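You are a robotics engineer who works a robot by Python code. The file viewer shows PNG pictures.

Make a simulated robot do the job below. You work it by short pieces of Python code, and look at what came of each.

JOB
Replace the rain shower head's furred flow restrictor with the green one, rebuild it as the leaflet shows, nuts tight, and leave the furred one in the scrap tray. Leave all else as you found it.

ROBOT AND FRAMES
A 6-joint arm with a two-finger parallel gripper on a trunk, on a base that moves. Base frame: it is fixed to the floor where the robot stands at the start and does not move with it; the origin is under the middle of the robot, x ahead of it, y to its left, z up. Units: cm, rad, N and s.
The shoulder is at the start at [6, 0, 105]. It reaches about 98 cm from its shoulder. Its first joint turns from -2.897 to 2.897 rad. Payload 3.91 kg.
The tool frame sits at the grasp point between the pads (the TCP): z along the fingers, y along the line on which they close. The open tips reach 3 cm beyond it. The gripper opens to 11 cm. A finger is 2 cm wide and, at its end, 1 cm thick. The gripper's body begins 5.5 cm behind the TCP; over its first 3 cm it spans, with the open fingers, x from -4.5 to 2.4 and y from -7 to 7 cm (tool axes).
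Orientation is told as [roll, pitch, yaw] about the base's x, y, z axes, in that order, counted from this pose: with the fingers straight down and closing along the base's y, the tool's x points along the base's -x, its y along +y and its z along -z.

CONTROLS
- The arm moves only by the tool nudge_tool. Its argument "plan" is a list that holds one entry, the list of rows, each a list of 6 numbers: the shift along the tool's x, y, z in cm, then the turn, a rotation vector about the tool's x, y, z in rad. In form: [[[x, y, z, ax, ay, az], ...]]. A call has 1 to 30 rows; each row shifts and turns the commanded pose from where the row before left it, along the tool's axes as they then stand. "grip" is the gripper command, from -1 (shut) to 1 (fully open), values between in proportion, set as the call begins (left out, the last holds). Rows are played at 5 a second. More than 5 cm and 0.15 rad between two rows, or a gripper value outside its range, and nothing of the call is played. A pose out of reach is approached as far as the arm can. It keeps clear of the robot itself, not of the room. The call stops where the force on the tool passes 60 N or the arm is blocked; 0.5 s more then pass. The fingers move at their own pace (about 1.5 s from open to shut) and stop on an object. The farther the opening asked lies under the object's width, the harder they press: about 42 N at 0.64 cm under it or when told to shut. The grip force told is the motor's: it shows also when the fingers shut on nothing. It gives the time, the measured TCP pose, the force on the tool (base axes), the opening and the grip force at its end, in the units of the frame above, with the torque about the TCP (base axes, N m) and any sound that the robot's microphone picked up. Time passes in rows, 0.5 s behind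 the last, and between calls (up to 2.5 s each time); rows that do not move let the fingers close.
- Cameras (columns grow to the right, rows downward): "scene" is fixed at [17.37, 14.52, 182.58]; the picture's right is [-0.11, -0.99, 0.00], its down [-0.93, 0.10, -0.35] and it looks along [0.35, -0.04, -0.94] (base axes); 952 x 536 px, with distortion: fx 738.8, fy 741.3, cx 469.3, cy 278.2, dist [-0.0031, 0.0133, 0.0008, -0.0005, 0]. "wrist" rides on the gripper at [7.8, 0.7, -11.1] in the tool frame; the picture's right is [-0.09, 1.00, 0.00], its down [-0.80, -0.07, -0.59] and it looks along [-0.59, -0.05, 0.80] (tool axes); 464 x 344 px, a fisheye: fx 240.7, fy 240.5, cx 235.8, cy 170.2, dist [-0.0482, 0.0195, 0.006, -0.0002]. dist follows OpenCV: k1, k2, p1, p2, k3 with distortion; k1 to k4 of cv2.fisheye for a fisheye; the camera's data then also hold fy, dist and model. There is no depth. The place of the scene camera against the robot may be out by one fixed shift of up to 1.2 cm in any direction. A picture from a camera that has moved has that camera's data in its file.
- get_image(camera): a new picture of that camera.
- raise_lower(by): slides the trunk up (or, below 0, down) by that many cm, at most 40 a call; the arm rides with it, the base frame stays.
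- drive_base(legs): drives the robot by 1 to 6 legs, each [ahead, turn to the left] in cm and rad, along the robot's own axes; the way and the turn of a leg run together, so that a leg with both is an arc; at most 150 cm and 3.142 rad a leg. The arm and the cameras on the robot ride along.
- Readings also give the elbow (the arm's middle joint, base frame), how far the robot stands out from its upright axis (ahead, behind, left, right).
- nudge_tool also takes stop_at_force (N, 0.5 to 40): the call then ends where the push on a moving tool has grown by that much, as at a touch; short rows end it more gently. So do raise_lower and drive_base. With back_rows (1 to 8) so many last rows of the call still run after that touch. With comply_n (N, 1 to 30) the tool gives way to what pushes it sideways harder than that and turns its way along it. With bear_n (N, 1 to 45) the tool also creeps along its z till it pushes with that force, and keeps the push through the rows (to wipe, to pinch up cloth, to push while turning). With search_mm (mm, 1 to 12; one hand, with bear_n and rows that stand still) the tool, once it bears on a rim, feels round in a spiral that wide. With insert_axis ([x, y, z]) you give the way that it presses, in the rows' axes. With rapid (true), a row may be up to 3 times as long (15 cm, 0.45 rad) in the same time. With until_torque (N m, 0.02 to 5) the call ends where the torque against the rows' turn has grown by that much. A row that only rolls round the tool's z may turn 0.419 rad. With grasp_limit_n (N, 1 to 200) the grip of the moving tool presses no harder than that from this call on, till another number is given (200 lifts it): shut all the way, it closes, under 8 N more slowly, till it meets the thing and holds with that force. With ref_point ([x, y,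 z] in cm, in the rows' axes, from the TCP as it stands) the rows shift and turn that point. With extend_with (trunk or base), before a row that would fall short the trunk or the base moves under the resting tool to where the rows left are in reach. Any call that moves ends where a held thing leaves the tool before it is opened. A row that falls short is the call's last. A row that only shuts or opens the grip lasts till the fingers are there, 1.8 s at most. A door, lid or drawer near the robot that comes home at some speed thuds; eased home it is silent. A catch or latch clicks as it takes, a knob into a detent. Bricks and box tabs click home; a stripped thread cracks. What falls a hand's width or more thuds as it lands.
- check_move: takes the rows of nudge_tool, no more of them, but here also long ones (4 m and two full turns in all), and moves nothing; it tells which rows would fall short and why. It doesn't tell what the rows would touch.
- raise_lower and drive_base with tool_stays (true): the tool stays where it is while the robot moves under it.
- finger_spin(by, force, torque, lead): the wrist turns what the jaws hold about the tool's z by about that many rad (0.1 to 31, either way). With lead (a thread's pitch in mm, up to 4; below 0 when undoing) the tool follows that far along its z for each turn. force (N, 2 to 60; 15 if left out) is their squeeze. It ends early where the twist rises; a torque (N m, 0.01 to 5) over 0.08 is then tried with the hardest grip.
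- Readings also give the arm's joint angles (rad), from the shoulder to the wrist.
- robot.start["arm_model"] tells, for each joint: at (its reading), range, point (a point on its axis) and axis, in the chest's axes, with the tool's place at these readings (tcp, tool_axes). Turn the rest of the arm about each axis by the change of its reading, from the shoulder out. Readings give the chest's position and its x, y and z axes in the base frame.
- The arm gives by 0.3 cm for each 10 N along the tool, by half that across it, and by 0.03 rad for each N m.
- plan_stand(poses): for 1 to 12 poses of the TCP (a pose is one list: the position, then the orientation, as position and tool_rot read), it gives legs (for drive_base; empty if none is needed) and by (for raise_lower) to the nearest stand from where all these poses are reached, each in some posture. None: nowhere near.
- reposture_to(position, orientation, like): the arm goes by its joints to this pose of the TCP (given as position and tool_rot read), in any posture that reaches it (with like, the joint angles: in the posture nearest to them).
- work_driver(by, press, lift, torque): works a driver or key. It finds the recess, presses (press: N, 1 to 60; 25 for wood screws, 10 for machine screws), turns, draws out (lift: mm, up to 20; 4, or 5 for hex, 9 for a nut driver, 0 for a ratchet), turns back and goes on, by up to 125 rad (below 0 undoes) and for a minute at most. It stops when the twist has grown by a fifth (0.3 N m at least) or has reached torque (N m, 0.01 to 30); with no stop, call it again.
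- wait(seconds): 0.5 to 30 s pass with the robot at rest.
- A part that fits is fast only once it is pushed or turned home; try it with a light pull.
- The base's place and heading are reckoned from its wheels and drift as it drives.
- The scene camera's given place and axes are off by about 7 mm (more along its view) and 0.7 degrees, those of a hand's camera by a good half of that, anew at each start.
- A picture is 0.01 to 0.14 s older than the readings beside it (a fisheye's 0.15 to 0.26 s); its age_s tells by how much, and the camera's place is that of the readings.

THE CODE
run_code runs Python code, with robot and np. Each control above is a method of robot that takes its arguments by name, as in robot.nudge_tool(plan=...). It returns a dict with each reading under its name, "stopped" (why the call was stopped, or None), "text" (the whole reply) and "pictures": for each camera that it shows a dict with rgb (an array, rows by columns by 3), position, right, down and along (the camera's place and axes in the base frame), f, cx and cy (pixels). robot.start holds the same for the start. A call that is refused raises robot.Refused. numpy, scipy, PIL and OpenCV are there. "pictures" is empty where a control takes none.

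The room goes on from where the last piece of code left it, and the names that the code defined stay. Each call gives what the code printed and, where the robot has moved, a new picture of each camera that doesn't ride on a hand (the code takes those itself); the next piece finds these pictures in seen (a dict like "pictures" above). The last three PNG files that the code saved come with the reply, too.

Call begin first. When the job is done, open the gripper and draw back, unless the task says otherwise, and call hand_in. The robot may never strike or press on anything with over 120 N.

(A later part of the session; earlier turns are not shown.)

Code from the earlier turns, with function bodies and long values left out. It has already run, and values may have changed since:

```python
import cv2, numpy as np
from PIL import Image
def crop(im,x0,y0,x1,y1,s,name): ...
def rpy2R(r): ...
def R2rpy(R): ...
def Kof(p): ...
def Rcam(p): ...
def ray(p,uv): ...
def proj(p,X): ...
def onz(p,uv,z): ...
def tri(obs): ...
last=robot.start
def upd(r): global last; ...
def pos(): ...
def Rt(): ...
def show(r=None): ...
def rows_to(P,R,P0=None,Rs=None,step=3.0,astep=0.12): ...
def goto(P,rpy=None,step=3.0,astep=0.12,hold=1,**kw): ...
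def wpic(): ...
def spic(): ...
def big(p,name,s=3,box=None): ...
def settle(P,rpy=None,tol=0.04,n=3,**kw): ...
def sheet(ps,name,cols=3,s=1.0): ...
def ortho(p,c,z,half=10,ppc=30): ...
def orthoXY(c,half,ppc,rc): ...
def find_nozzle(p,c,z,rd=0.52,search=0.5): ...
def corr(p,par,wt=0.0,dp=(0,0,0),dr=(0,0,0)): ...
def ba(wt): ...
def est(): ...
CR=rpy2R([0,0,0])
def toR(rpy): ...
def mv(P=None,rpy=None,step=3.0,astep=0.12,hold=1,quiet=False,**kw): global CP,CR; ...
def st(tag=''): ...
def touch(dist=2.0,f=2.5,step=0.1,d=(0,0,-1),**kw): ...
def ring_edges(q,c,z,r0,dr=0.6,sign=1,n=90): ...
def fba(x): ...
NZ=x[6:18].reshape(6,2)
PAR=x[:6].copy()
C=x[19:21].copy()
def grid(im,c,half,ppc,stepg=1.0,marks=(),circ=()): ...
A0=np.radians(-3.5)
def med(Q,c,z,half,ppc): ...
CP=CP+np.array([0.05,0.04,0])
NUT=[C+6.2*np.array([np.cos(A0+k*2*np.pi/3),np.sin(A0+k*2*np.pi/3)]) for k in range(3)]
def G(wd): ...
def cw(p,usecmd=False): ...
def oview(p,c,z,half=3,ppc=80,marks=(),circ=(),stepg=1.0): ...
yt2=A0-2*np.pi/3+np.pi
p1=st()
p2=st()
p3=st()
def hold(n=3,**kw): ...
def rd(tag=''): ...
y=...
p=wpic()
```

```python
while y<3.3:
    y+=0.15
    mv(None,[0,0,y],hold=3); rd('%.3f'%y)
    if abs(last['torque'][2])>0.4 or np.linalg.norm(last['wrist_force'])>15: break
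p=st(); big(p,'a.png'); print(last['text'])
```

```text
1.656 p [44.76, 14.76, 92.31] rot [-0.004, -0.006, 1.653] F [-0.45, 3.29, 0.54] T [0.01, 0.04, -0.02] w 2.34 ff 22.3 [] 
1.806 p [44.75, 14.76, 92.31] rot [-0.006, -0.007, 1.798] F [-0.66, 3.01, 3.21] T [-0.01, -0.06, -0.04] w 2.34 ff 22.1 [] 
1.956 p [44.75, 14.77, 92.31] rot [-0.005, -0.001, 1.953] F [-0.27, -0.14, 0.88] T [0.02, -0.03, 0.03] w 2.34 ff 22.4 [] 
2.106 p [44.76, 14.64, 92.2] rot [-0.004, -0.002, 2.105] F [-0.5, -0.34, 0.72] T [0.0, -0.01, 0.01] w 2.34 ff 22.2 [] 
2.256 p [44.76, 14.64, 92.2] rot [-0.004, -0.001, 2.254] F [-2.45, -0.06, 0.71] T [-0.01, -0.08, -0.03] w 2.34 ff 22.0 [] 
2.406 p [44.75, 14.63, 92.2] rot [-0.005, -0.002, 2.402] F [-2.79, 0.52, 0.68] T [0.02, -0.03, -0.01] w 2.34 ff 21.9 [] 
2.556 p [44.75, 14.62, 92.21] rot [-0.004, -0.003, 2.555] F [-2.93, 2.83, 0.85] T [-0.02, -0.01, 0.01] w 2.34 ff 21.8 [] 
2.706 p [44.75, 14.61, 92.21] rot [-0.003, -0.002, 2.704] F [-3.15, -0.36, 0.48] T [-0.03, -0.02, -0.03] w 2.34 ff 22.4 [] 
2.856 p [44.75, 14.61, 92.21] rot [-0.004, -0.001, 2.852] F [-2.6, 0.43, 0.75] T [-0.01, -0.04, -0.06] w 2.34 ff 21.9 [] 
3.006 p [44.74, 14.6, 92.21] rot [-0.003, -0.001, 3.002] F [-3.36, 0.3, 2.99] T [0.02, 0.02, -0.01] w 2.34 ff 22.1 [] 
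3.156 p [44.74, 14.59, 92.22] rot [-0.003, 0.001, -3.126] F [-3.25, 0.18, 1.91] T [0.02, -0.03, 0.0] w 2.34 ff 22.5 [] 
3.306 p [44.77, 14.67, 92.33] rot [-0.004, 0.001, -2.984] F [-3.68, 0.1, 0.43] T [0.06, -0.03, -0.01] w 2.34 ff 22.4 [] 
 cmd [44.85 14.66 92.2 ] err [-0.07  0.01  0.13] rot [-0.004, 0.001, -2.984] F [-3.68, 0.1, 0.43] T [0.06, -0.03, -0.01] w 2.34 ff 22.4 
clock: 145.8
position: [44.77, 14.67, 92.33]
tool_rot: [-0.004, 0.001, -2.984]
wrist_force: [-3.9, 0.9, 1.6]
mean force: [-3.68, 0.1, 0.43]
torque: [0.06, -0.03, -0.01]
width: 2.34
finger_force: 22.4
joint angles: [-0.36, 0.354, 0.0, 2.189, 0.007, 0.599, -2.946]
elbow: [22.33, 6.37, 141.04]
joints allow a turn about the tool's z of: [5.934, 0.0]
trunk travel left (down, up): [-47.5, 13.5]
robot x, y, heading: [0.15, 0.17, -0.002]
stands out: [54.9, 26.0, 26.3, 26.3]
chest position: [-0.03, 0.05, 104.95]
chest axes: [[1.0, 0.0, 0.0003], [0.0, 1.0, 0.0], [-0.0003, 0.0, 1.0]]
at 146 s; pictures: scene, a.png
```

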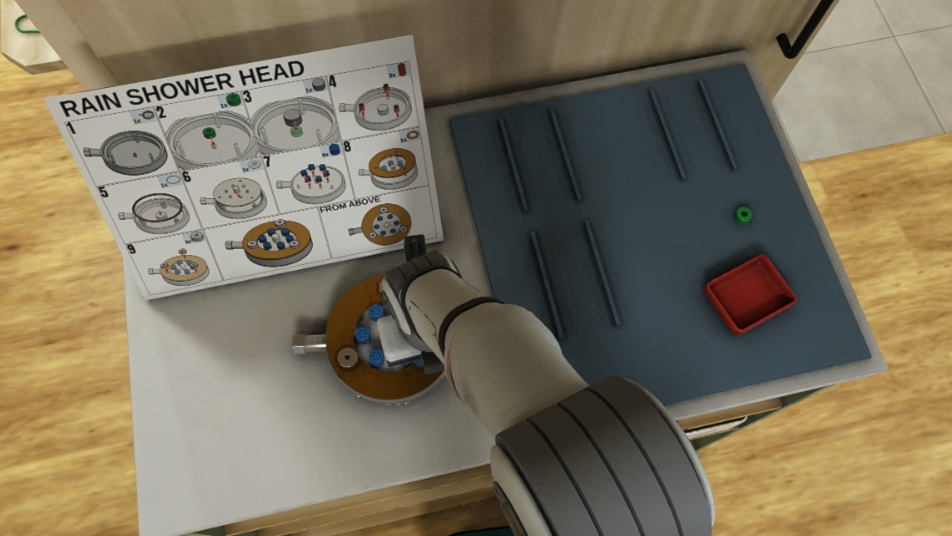

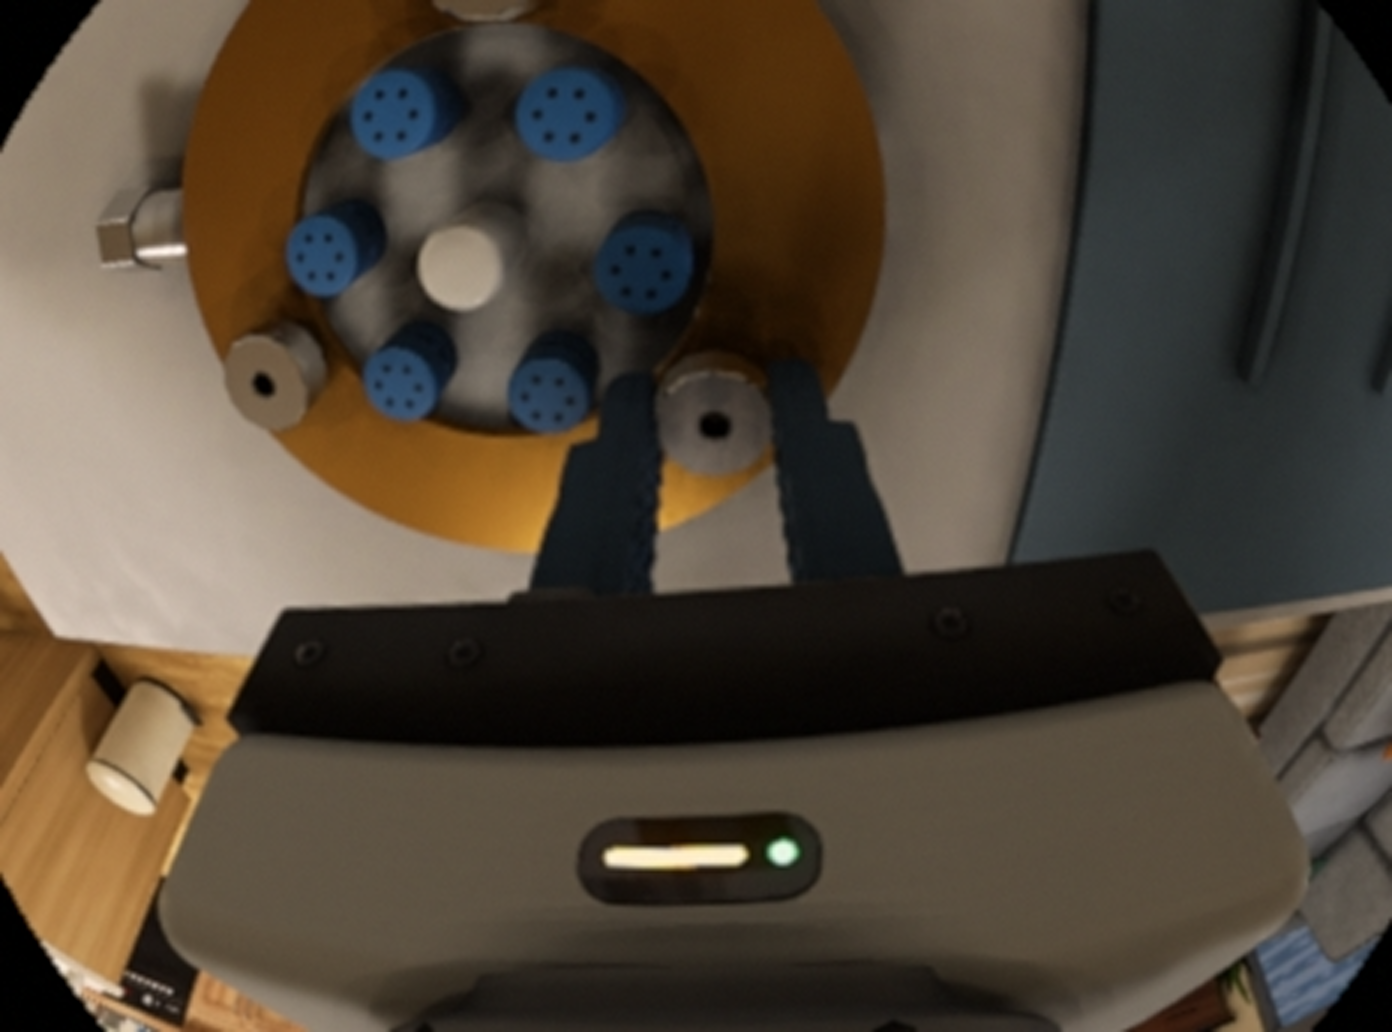

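```python
YAW=y
def turn(y1,dz=0.0,astep=0.25,hold=2,**kw):
    """pure roll about the vertical tool axis to yaw y1 (unwrapped), rising dz"""
    global YAW,CR,CP
    d=y1-YAW; 
    if abs(dz)>1e-9: astep=min(astep,0.148)
    n=int(max(1,np.ceil(abs(d)/astep)))
    rows=[[0,0,float(-dz/n),0,0,float(-d/n)]]*n+[[0.]*6]*hold
    while rows:
        r=upd(robot.nudge_tool(plan=[rows[:30]],**kw)); rows=rows[30:]
        if r['stopped']: break
    if r['stopped']:
        print('STOP',r['stopped']); ym=r['tool_rot'][2]; ym+=2*np.pi*np.round((np.clip(ym,min(YAW,y1),max(YAW,y1))-ym)/(2*np.pi))
        if y1>3.1 and ym<-2.8: ym+=2*np.pi
        fr=np.clip((ym-YAW)/d,0,1); CP=CP+[0,0,dz*fr]; YAW=ym
    else: YAW=y1; CP=CP+[0,0,dz]
    CR=rpy2R([0,0,YAW]); return r
def Fm(): return np.array(last.get('mean force',last['wrist_force']))
TURNS={2:2.24}
hold(3,grip=G(2.85)); rd('open')
mv([*NUT[2],93.9],hold=1)
turn(3.306-5.76,astep=0.4); p1=st()
mv([*NUT[2],92.25],step=0.4,hold=1,stop_at_force=5); rd('down')
hold(6,grip=-1); rd('grip')
for k in range(4):
    turn(YAW+1.425,dz=0.1*1.425/6.283,hold=3); rd('%.2f'%YAW)
TURNS[2]+=5.7
p2=st()
mv(CP+[0,0,0.15],hold=4); rd('pull')
mv(CP-[0,0,0.15],hold=3); rd('back')
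sheet([p1,p2],'a.png',2,1.6)
```

```text
open p [44.93, 14.74, 92.25] rot [-0.004, 0.001, -2.982] F [-0.89, -0.27, 0.33] T [0.01, -0.02, 0.04] w 2.83 ff 0.0 [] 
 cmd [44.85 14.66 93.9 ] err [0.04 0.02 0.04] rot [-0.002, 0.005, -2.46] F [0.16, -0.16, 0.17] T [0.0, 0.03, 0.03] w 2.83 ff 0.1 
down p [44.88, 14.7, 92.28] rot [-0.002, 0.005, -2.455] F [-0.8, -1.0, -0.4] T [0.0, -0.01, 0.01] w 2.83 ff 0.1 [] 
grip p [44.91, 14.64, 92.27] rot [-0.002, 0.005, -2.454] F [-0.38, -0.15, 0.33] T [-0.03, 0.0, 0.02] w 2.49 ff 25.5 [] 
-1.03 p [44.9, 14.65, 92.28] rot [0.001, -0.001, -1.025] F [-2.62, 0.58, 0.55] T [0.09, -0.11, 0.0] w 2.49 ff 25.7 [] 
0.40 p [44.89, 14.63, 92.3] rot [0.001, -0.005, 0.396] F [-0.54, -0.59, 0.7] T [-0.02, 0.01, -0.02] w 2.49 ff 24.6 [] 
1.82 p [44.9, 14.62, 92.32] rot [-0.003, -0.002, 1.818] F [-0.29, -0.22, 3.35] T [-0.01, -0.1, 0.0] w 2.48 ff 25.2 [] 
3.25 p [44.83, 14.64, 92.35] rot [-0.003, 0.002, -3.038] F [-0.9, -0.32, 0.66] T [-0.02, -0.02, 0.04] w 2.48 ff 24.3 [] 
 cmd [44.85 14.66 92.34] err [-0.01 -0.   -0.01] rot [-0.003, 0.002, -3.038] F [-0.9, -0.32, 0.66] T [-0.02, -0.02, 0.04] w 2.48 ff 24.3 
pull p [44.83, 14.64, 92.35] rot [-0.005, 0.002, -3.04] F [-0.23, -0.09, -2.69] T [0.03, -0.02, 0.0] w 2.48 ff 24.5 [] 
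back p [44.83, 14.64, 92.35] rot [-0.005, 0.002, -3.04] F [-0.53, -0.12, 0.3] T [0.0, 0.03, -0.01] w 2.48 ff 24.7 []
at 167 s; pictures: scene, a.png
```

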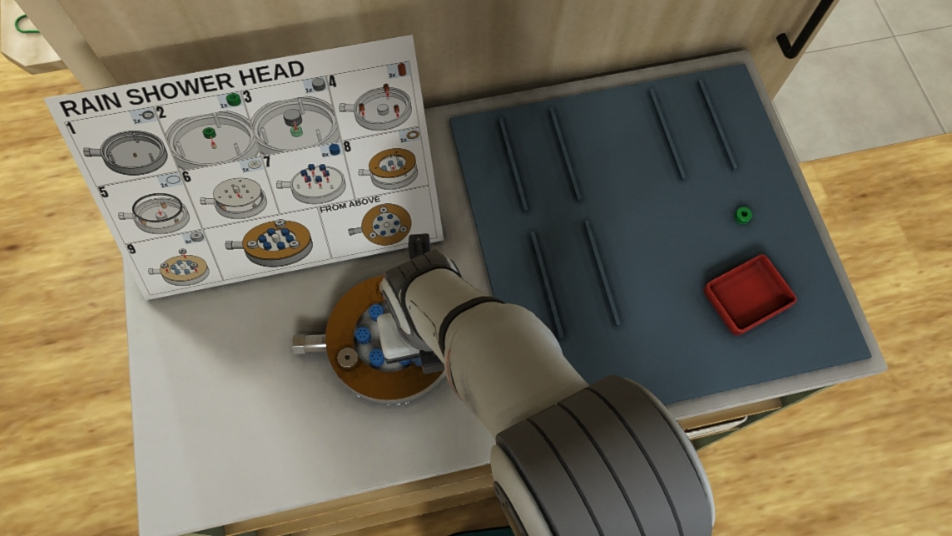

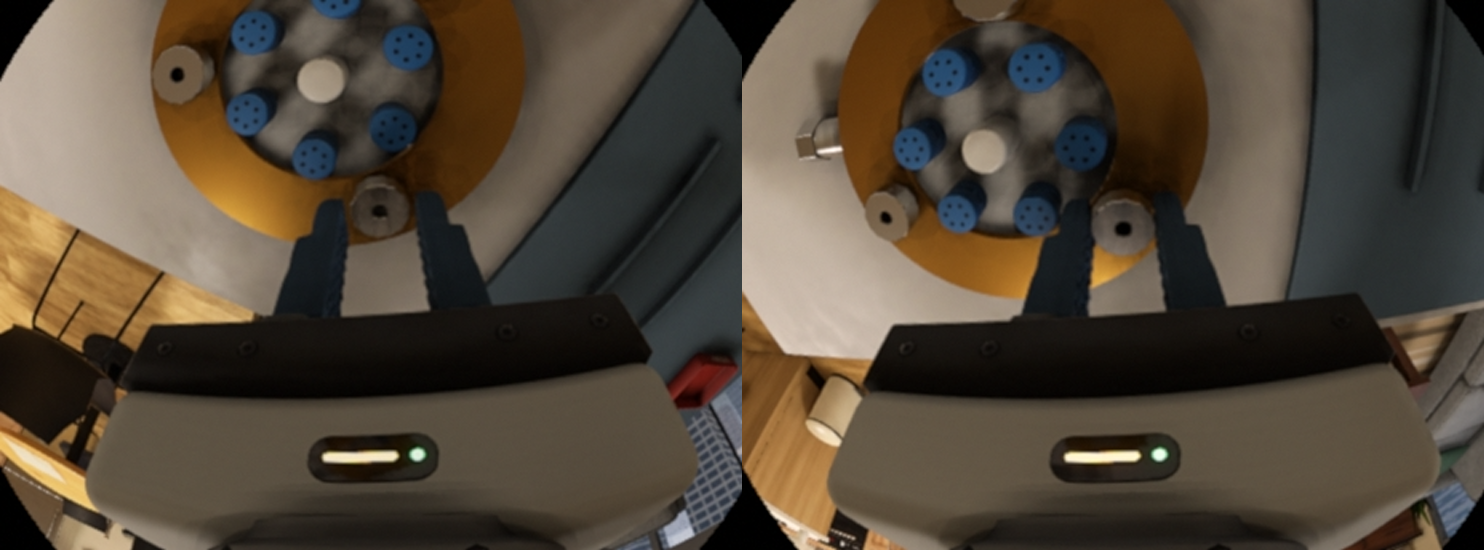

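```python
Z0=92.2; PITCH=0.1
YLO,YHI=-2.45,3.25
def undo_stroke(k,ylo=YLO,yhi=YHI):
    z=Z0+PITCH*TURNS[k]/6.283
    hold(2,grip=G(2.95))
    mv([*NUT[k],z+1.7],hold=0)
    turn(ylo,astep=0.4,hold=1)
    r=mv([*NUT[k],z],step=0.45,hold=1,stop_at_force=6)
    if r['stopped']: return 'blocked'
    hold(6,grip=-1); w0=last['width']
    r=turn(yhi,dz=PITCH*(yhi-ylo)/6.283,hold=3); TURNS[k]+=YAW-ylo; rd('turned %.1f'%(TURNS[k]/6.283))
    if r['stopped']: return 'blocked'
    mv(CP+[0,0,0.2],hold=4); f=Fm()[2]; print('  pull',f,last['position'])
    if f>-1.2:
        mv(CP+[0,0,0.15],hold=4); f=Fm()[2]; print('  pull more',f,last['position'])
        if f>-1.2: return 'free'
        mv(CP-[0,0,0.15],hold=0)
    mv(CP-[0,0,0.2],hold=1)
    return None
for i in range(5):
    res=undo_stroke(2)
    if res: break
print(res); p=st(); big(p,'a.png')
```

```text
turned 2.2 p [44.83, 14.68, 92.21] rot [-0.004, 0.002, -3.04] F [2.1, -0.19, -0.45] T [0.0, 0.02, 0.04] w 2.48 ff 27.4 [] 
  pull -5.68 [44.83, 14.68, 92.21]
turned 3.1 p [44.67, 14.71, 92.22] rot [-0.002, -0.002, -3.037] F [-3.33, 0.54, 0.33] T [0.01, 0.05, -0.05] w 2.34 ff 24.5 [] 
  pull -4.95 [44.67, 14.71, 92.22]
turned 4.0 p [44.95, 14.69, 92.19] rot [-0.001, 0.002, -3.049] F [0.09, 0.22, 0.27] T [-0.03, 0.03, 0.02] w 2.31 ff 23.7 [] 
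  pull -2.67 [44.95, 14.69, 92.19]
turned 4.9 p [44.94, 14.67, 92.21] rot [-0.001, 0.001, -3.048] F [-0.11, 0.36, -0.02] T [-0.03, 0.01, 0.02] w 2.43 ff 27.3 [] 
  pull -0.32 [44.89, 14.59, 92.42]
  pull more -0.74 [44.82, 14.74, 92.57]
free
 cmd [44.85 14.66 93.04] err [ 0.05  0.   -0.52] rot [-0.002, 0.001, -3.05] F [0.14, 0.14, -0.74] T [-0.02, -0.01, -0.02] w 2.43 ff 26.1
at 243 s; pictures: scene, a.png
```

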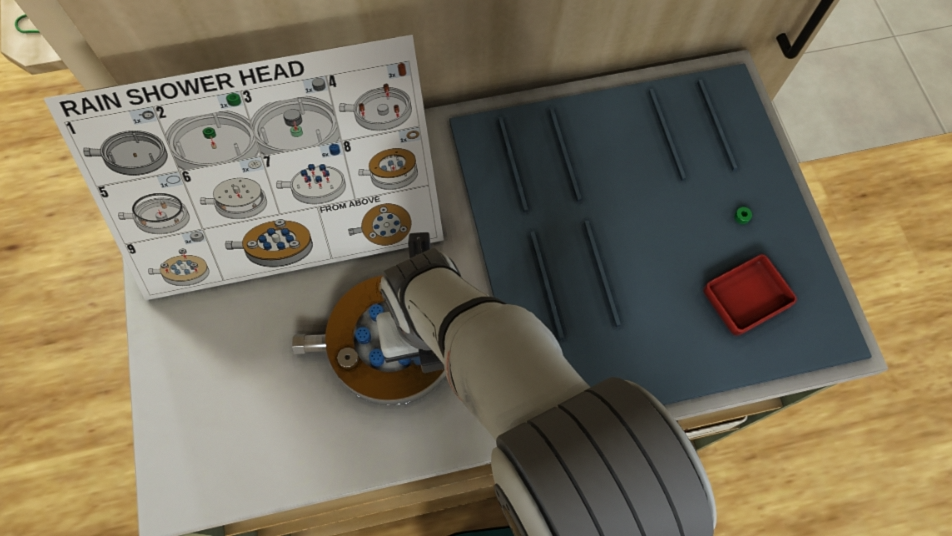

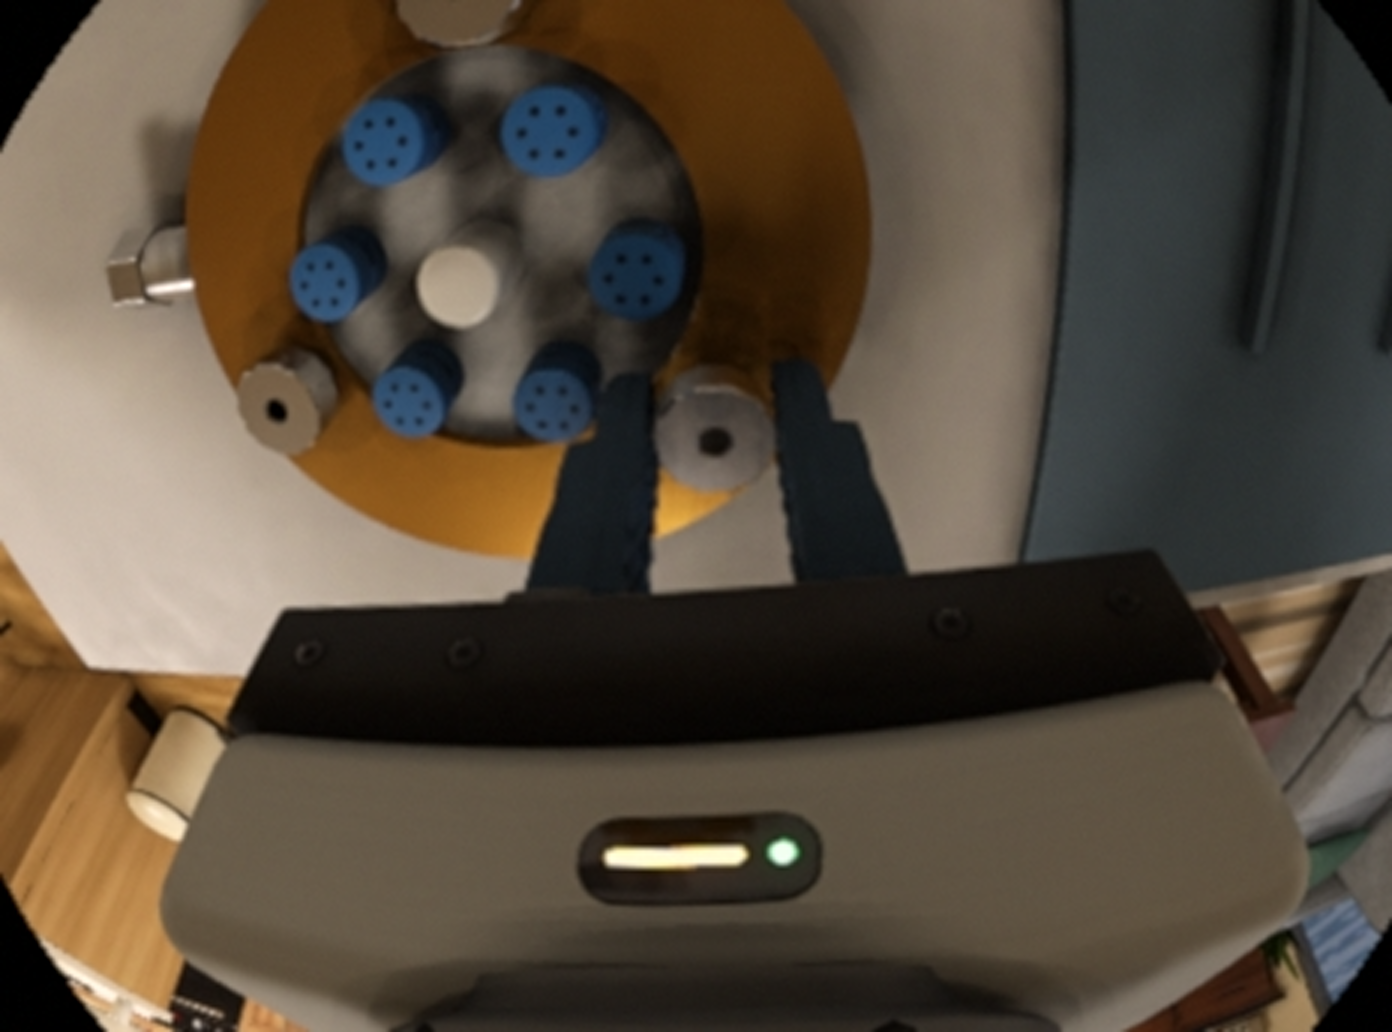

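```python
def sync(gain=1.0,rot=True):
    global CP,CR,YAW
    e,p=est(); d=e-CP; CP=CP+gain*d
    if rot:
        ym=last['tool_rot'][2]; dy=(ym-YAW+np.pi)%(2*np.pi)-np.pi
        if abs(dy)>0.008: YAW+=dy*0.7; CR=rpy2R([0,0,YAW])
    return d
CP[2]-=0.5; YAW-=0.012; CR=rpy2R([0,0,YAW])
mv(CP+[0,0,1.5],step=0.25,hold=3,stop_at_force=4); p1=st()
mv(CP+[0,0,3],hold=2); p2=st()
turn(0,astep=0.3); p3=st()
sheet([p1,p3],'a.png',2,1.6)
```

```text
cmd [44.85 14.66 94.04] err [-0.05 -0.03 -0.01] rot [-0.002, 0.001, -3.05] F [0.12, 0.02, -0.39] T [0.0, -0.03, 0.01] w 2.43 ff 27.3 
 cmd [44.85 14.66 97.04] err [-0.04  0.02 -0.1 ] rot [-0.002, 0.001, -3.05] F [-0.66, -0.1, 0.0] T [-0.01, 0.0, 0.04] w 2.43 ff 27.1 
 cmd [44.85 14.66 97.04] err [-0.03 -0.07  0.05] rot [-0.003, -0.001, -0.002] F [-0.09, 0.13, 0.08] T [-0.01, -0.02, 0.01] w 2.43 ff 27.3
at 249 s; pictures: scene, a.png
```

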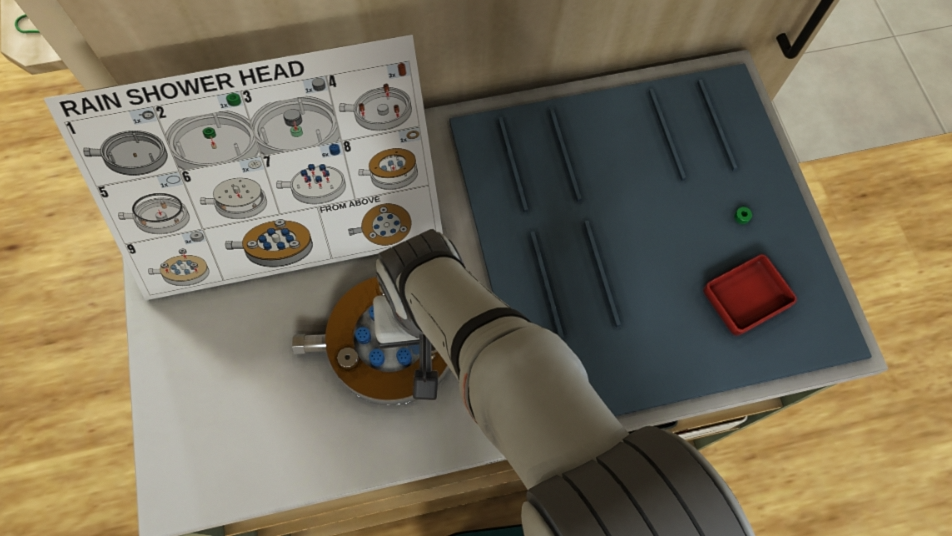

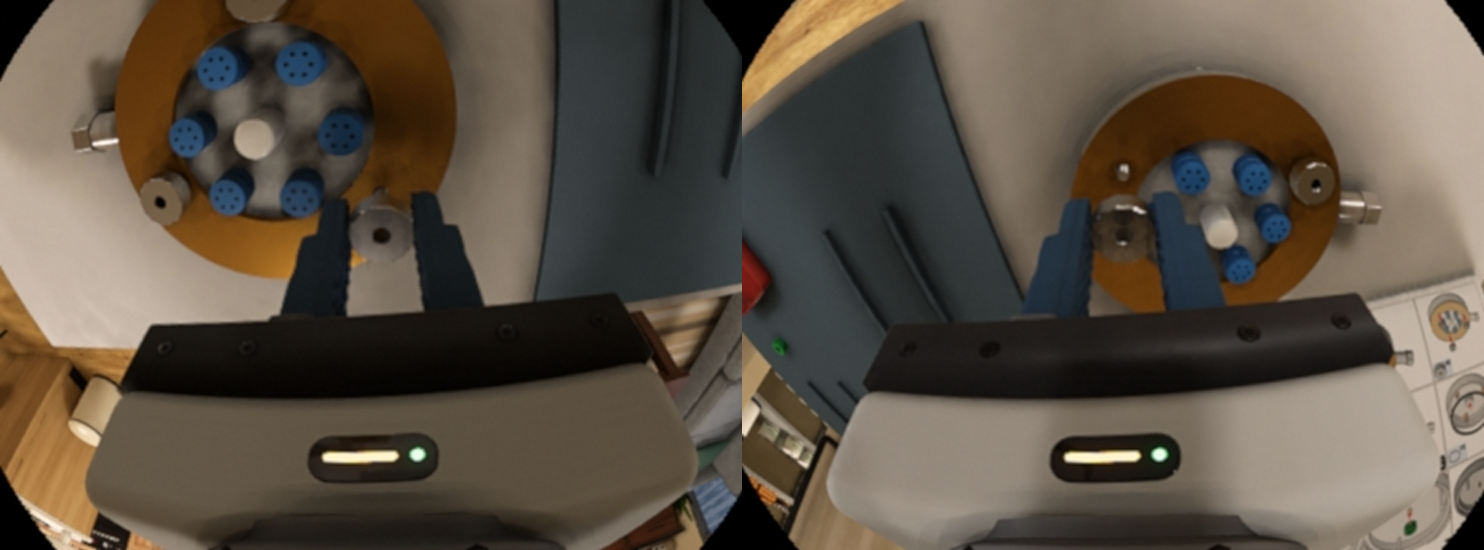

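```python
PARK={2:np.array([40.5,-14.]),1:np.array([40.5,-8.]),0:np.array([40.5,-2.])}
def park_nut(k):
    mv([*PARK[k],97],hold=0)
    mv([*PARK[k],90.0],hold=2); p0=st()
    e=touch(2.0,f=2.0)
    hold(3,grip=G(3.6)); p1=st('released')
    mv([*PARK[k],91],step=0.7,hold=0); mv([*PARK[k],95],hold=2); p2=st()
    return p0,p1,p2
ps=park_nut(2)
sheet(ps,'a.png',3,1.1)
Image.fromarray(oview(ps[2],PARK[2],87.25,3,100,marks=[PARK[2]],circ=[(*PARK[2],1.25)])).save('b.png')
```

```text
cmd [ 40.5 -14.   90. ] err [-0.14  0.02 -0.02] rot [-0.002, -0.002, 0.0] F [0.39, 0.3, -0.87] T [0.05, 0.0, 0.03] w 2.43 ff 26.8 
touch True [ 40.41 -13.91  88.84] F [0.2, -0.5, 1.1] T [0.03, 0.01, 0.01] w 2.43
released cmd [ 40.5  -14.    88.84] err [-0.08  0.09  0.  ] rot [0.0, -0.001, 0.0] F [0.03, 0.2, 0.96] T [0.0, 0.02, 0.03] w 3.62 ff 0.0 
 cmd [ 40.5 -14.   95. ] err [0.04 0.08 0.09] rot [0.0, -0.001, 0.0] F [-0.12, 0.11, 0.65] T [-0.01, 0.02, -0.01] w 3.67 ff 0.0
at 259 s; pictures: scene, a.png, b.png
```

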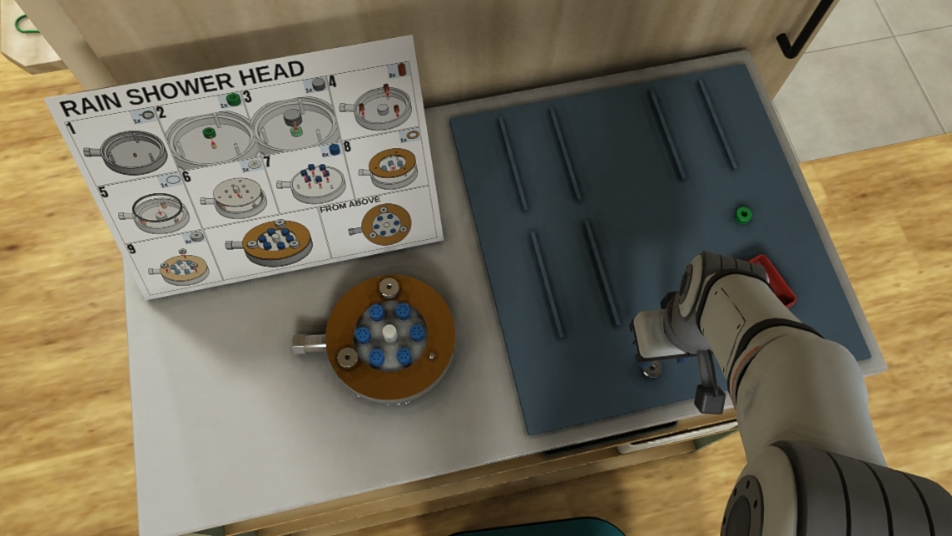

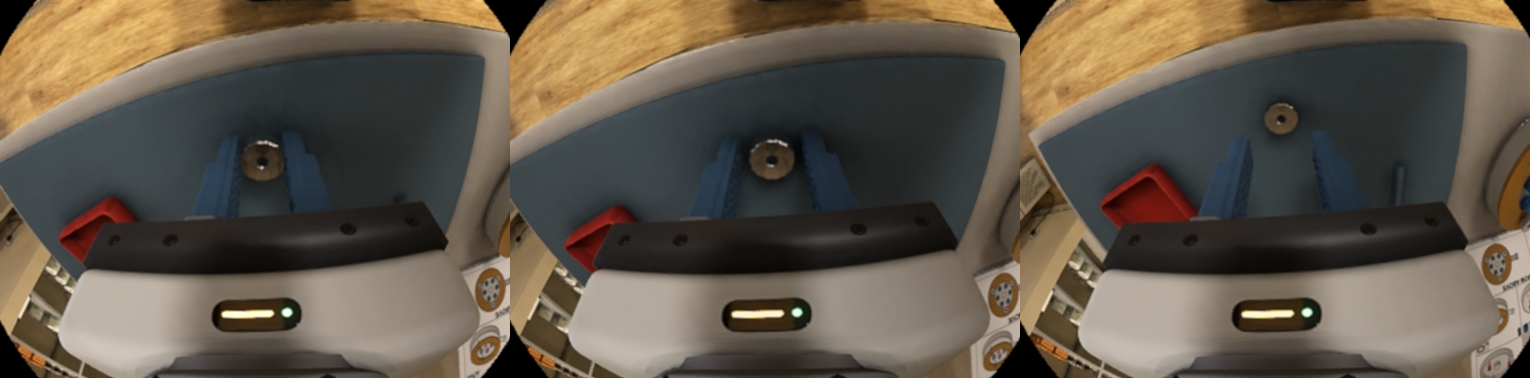

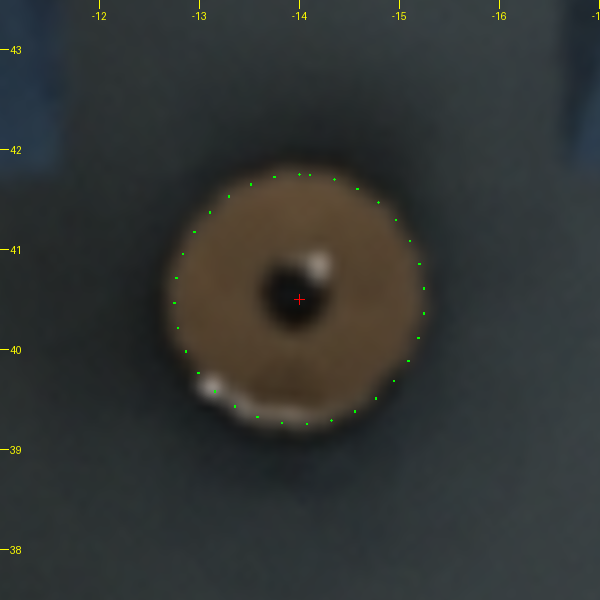

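```python
def undo_stroke(k,ylo,yhi,log=False):
    z=Z0+PITCH*TURNS[k]/6.283
    hold(2,grip=G(2.95))
    mv([*NUT[k],z+1.8],hold=2); d=sync(0.6)
    turn(ylo,astep=0.4,hold=2); d2=sync(0.5)
    r=mv([*NUT[k],z],step=0.45,hold=1,stop_at_force=6)
    if r['stopped']: return 'blocked'
    hold(6,grip=-1); w0=last['width']
    if log:
        T=[]
        for i in range(12):
            turn(YAW+0.08,hold=2); T.append(last['torque'][2])
        print('torques',T,'w',w0,last['width'])
    r=turn(yhi,dz=PITCH*(yhi-YAW)/6.283,hold=3); TURNS[k]+=YAW-ylo; rd('turned %.1f %s'%(TURNS[k]/6.283,d.round(2)))
    if r['stopped']: return 'blocked'
    if TURNS[k]/6.283<3.3: return None
    mv(CP+[0,0,0.25],hold=4); f=Fm()[2]; print('  pull',f,last['position'])
    if f>-1.4:
        mv(CP+[0,0,0.2],hold=4); f=Fm()[2]; print('  pull more',f,last['position'])
        if f>-1.4: return 'free'
        mv(CP-[0,0,0.15],hold=0)
    mv(CP-[0,0,0.1],hold=1)
    return None
TURNS[1]=0;TURNS[0]=0
mv([*PARK[2],97],hold=0)
mv([*NUT[1],97],hold=2); sync(0.5); turn(-1.1,hold=2); p0=st(); sync(0.5)
mv([*NUT[1],94],hold=2); p1=st()
sheet([oview(p,NUT[1],90.3,marks=[NUT[1]],circ=[(*NUT[1],1.25)]) for p in (p0,p1)],'b.png',2)
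for i in range(8):
    res=undo_stroke(1,-1.8,2.7,log=(i==0))
    if res: break
print(res); p=st(); big(p,'a.png')
```

```text
cmd [45.62 25.27 97.04] err [ 0.06 -0.04  0.03] rot [-0.001, -0.002, -1.108] F [0.11, -0.24, 0.28] T [-0.01, -0.05, 0.01] w 3.67 ff 0.1 
 cmd [45.5  25.38 94.  ] err [-0.08  0.02 -0.06] rot [0.0, -0.001, -1.104] F [-0.06, 0.45, -0.14] T [-0.02, -0.04, 0.0] w 3.67 ff 0.1 
torques [-0.09, -0.03, -0.08, -0.06, -0.08, -0.07, -0.08, -0.06, -0.05, -0.03, -0.02, -0.1] w 2.47 2.47
turned 0.7 [-0.06  0.03 -0.09] p [45.59, 25.37, 92.3] rot [-0.001, 0.0, 2.7] F [-0.56, 0.02, 3.47] T [-0.02, 0.03, -0.03] w 2.47 ff 25.2 [] 
turned 1.4 [-0.02  0.06 -0.04] p [45.51, 25.42, 92.28] rot [-0.001, -0.003, 2.706] F [-0.23, -0.41, 3.48] T [0.01, 0.01, -0.03] w 2.5 ff 26.3 [] 
STOP stopped in row 4: the force on the tool changed by as much as was asked; the commanded pose now lies on the row's line, as far along as the tool got
blocked
 cmd [45.52 25.41 93.16] err [ 0.12 -0.07  0.  ] rot [0.007, -0.001, -1.803] F [1.7, -0.5, 2.4] T [0.0, -0.06, 0.0] w 3.02 ff 0.8
at 306 s; pictures: scene, b.png, a.png
```

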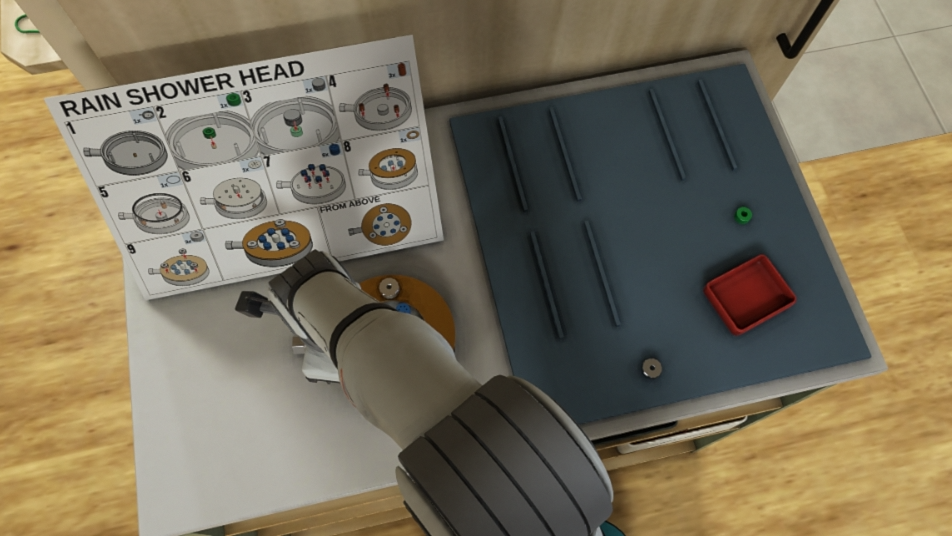

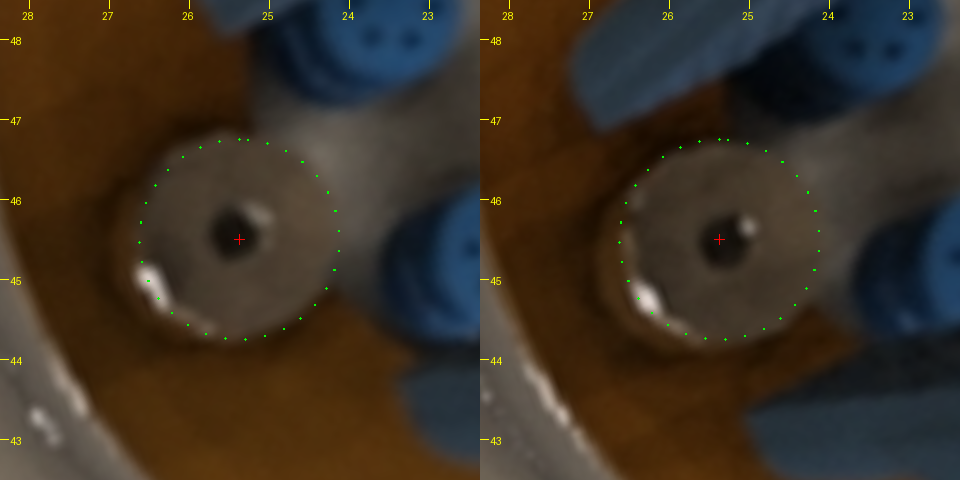

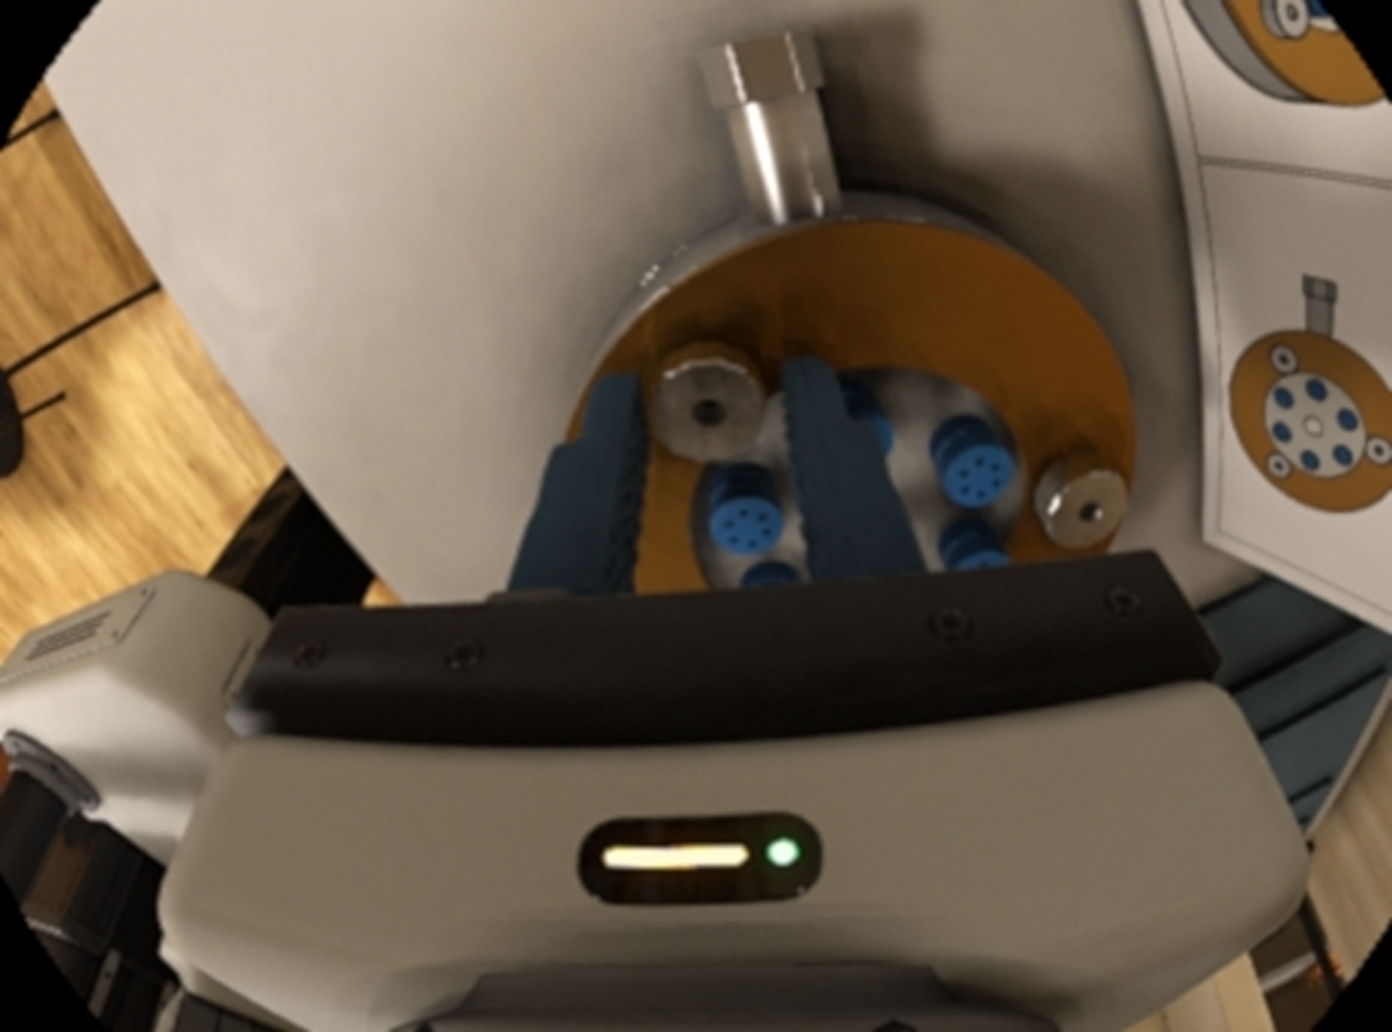

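```python
mv(CP+[0,0,1.2],hold=2); st(); 
def sync(gain=0.3,gz=0.7):
    global CP,CR,YAW
    e,p=est(); d=e-CP; CP=CP+np.array([gain,gain,gz])*d
    ym=last['tool_rot'][2]; dy=(ym-YAW+np.pi)%(2*np.pi)-np.pi
    if abs(dy)>0.01: YAW+=dy*0.7; CR=rpy2R([0,0,YAW])
    return d
for dz in (0.5,-0.5,0.5): mv(CP+[0,0,dz],hold=2); print(sync(0.4).round(2))
def undo_stroke(k,ylo,yhi,log=False):
    z=Z0+PITCH*TURNS[k]/6.283
    hold(2,grip=G(2.95))
    mv([*NUT[k],z+1.8],hold=2); d=sync(0.2)
    turn(ylo,astep=0.4,hold=2); d2=sync(0.2,0.4)
    r=mv([*NUT[k],z],step=0.45,hold=1,stop_at_force=5)
    if r['stopped']: return 'blocked'
    hold(6,grip=-1); w0=last['width']; f0=Fm()
    if log:
        T=[]
        for i in range(12):
            turn(YAW+0.08,hold=2); T.append(last['torque'][2])
        print('torques',T,'w',w0,last['width'])
    r=turn(yhi,dz=PITCH*(yhi-YAW)/6.283,hold=3); TURNS[k]+=YAW-ylo; rd('turned %.1f %s %s'%(TURNS[k]/6.283,d.round(2),f0))
    if r['stopped']: return 'blocked'
    if TURNS[k]/6.283<3.3: return None
    mv(CP+[0,0,0.25],hold=4); f=Fm()[2]; print('  pull',f,last['position'])
    if f>-1.4:
        mv(CP+[0,0,0.2],hold=4); f=Fm()[2]; print('  pull more',f,last['position'])
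        if f>-1.4: return 'free'
        mv(CP-[0,0,0.15],hold=0)
    mv(CP-[0,0,0.1],hold=1)
    return None
for i in range(8):
    res=undo_stroke(1,-1.4,2.35)
    if res: break
print(res); p=st(); big(p,'a.png')
```

```text
cmd [45.52 25.41 94.36] err [ 0.   -0.01 -0.03] rot [0.001, 0.0, -1.802] F [-0.13, 0.22, 0.32] T [0.01, 0.02, 0.0] w 2.96 ff 0.1 
[ 0.02 -0.01 -0.08]
[-0.03  0.01  0.07]
[-0.03  0.06 -0.  ]
turned 2.0 [ 0.01  0.06 -0.04] [ 1.84 -0.26  0.22] p [45.39, 25.49, 92.3] rot [-0.003, 0.0, 2.347] F [0.11, 2.97, 0.93] T [-0.06, -0.01, -0.01] w 2.45 ff 26.8 [] 
turned 2.6 [ 0.08 -0.04 -0.15] [1.82 1.69 0.33] p [45.52, 25.38, 92.55] rot [-0.001, 0.0, 2.348] F [2.43, 2.09, 5.18] T [-0.04, 0.03, 0.0] w 2.5 ff 25.1 [] 
turned 3.2 [-0.2  -0.07 -0.07] [ 2.3  -0.46  0.36] p [45.56, 25.29, 92.44] rot [-0.004, -0.004, 2.347] F [2.98, -0.64, 0.1] T [-0.02, 0.01, -0.02] w 2.34 ff 24.3 [] 
turned 3.8 [-0.18 -0.12 -0.07] [-0.19 -0.05  0.64] p [45.55, 25.4, 92.54] rot [-0.001, 0.0, 2.34] F [-0.07, -0.39, 0.43] T [0.01, 0.0, 0.02] w 2.43 ff 24.9 [] 
  pull -7.41 [45.55, 25.4, 92.54]
turned 4.4 [ 0.07  0.   -0.24] [2.18 1.34 0.  ] p [45.68, 25.35, 92.56] rot [-0.004, 0.008, 2.35] F [2.15, -4.36, 0.68] T [-0.06, -0.03, 0.03] w 2.5 ff 26.7 [] 
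  pull -0.97 [45.55, 25.4, 92.81]
  pull more -2.14 [45.52, 25.35, 92.92]
turned 5.0 [-0.05  0.04 -0.09] [-0.3  -0.08  0.63] p [45.45, 25.39, 92.6] rot [0.0, -0.001, 2.344] F [-0.39, 0.06, 0.87] T [0.01, 0.03, -0.01] w 2.45 ff 26.3 [] 
  pull -0.52 [45.52, 25.38, 92.75]
  pull more -0.52 [45.38, 25.38, 93.0]
free
 cmd [45.5  25.38 93.15] err [-0.08 -0.04 -0.15] rot [0.0, 0.0, 2.343] F [-0.11, -0.22, -0.52] T [0.0, 0.03, -0.02] w 2.45 ff 26.8
at 394 s; pictures: scene, a.png
```

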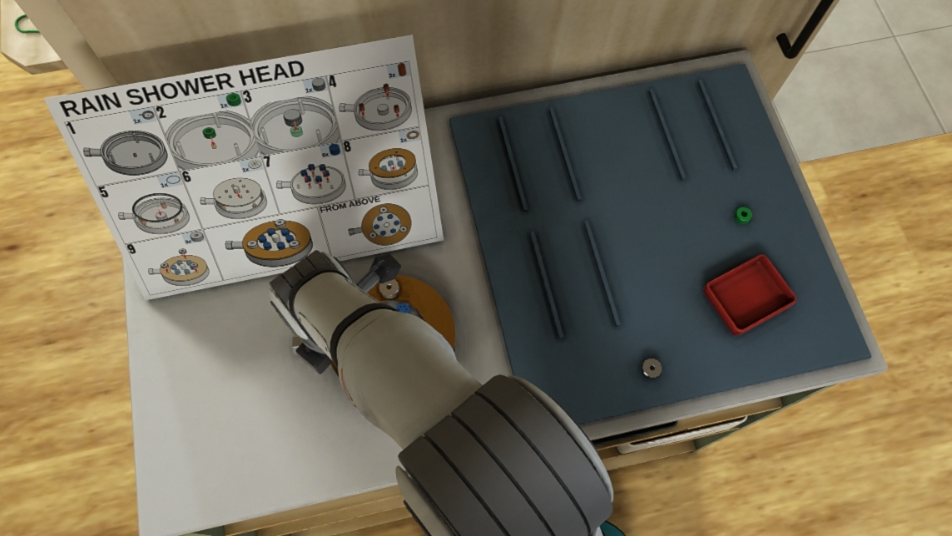

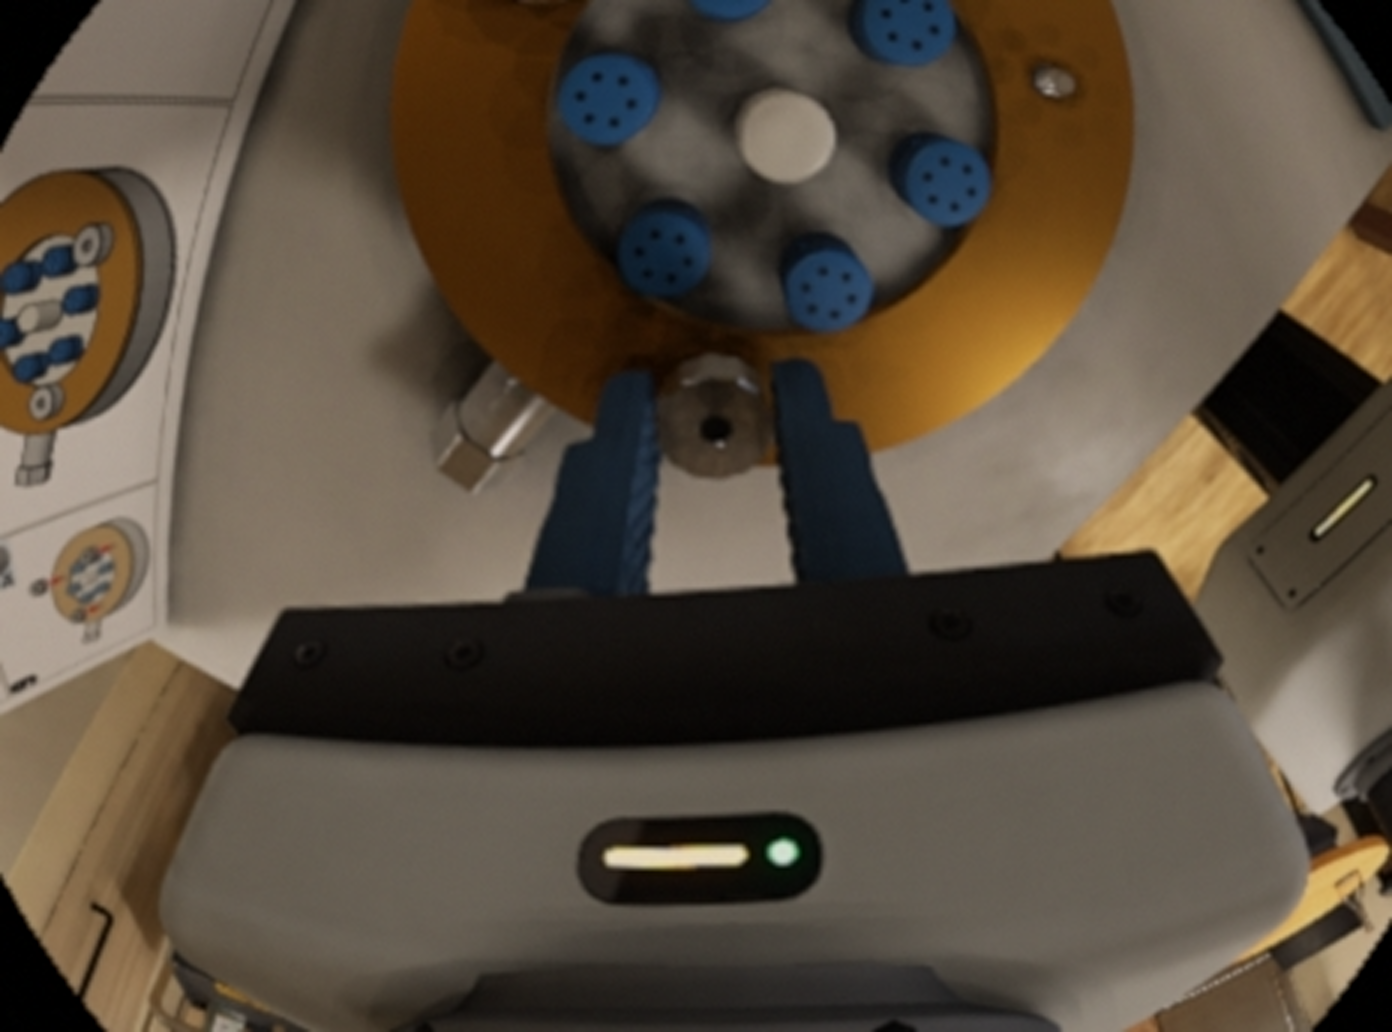

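```python
CP[2]-=0.12
r=mv(CP+[0,0,1.5],step=0.25,hold=3,stop_at_force=4); p1=st()
assert not r['stopped']
mv(CP+[0,0,3],hold=2); sync(); turn(0,astep=0.3); p3=st(); sync()
ps=park_nut(1)
mv([*PARK[1],97],hold=0)
mv([*NUT[0],97],hold=2); sync(0.4); mv([*NUT[0],94],hold=2); p4=st(); sync(0.3)
sheet([p3,ps[2],p4],'a.png',3,1.1)
Image.fromarray(oview(p4,NUT[0],90.3,marks=[NUT[0]],circ=[(*NUT[0],1.25)])).save('b.png')
```

```text
cmd [45.5  25.38 94.53] err [ 0.1  -0.01  0.08] rot [0.0, 0.0, 2.343] F [0.3, 0.01, -0.31] T [-0.01, -0.02, 0.01] w 2.45 ff 26.1 
 cmd [45.49 25.36 97.59] err [-0.08 -0.03  0.06] rot [0.0, -0.005, -0.001] F [-0.01, 0.09, -0.35] T [-0.02, -0.01, -0.01] w 2.45 ff 27.0 
 cmd [40.5 -8.  90. ] err [-0.01  0.12 -0.09] rot [-0.001, -0.005, -0.007] F [-0.18, 0.13, -0.89] T [0.02, 0.02, 0.01] w 2.45 ff 26.6 
touch True [40.5  -7.98 89.13] F [0.9, 0.5, 0.3] T [0.0, -0.01, 0.01] w 2.45
released cmd [40.5  -8.   89.13] err [-0.    0.02 -0.03] rot [-0.001, -0.003, -0.007] F [0.17, 0.13, 0.05] T [-0.01, -0.03, 0.0] w 3.57 ff 0.0 
 cmd [40.5 -8.  95. ] err [-0.19  0.1   0.07] rot [-0.001, -0.005, -0.007] F [0.01, 0.08, 0.13] T [0.06, 0.0, 0.02] w 3.57 ff 0.1 
 cmd [54.46 19.45 94.  ] err [ 0.05 -0.1  -0.03] rot [-0.001, -0.005, -0.007] F [-0.42, -0.25, -0.72] T [-0.01, 0.0, 0.04] w 3.57 ff 0.0
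at 412 s; pictures: scene, a.png, b.png
```

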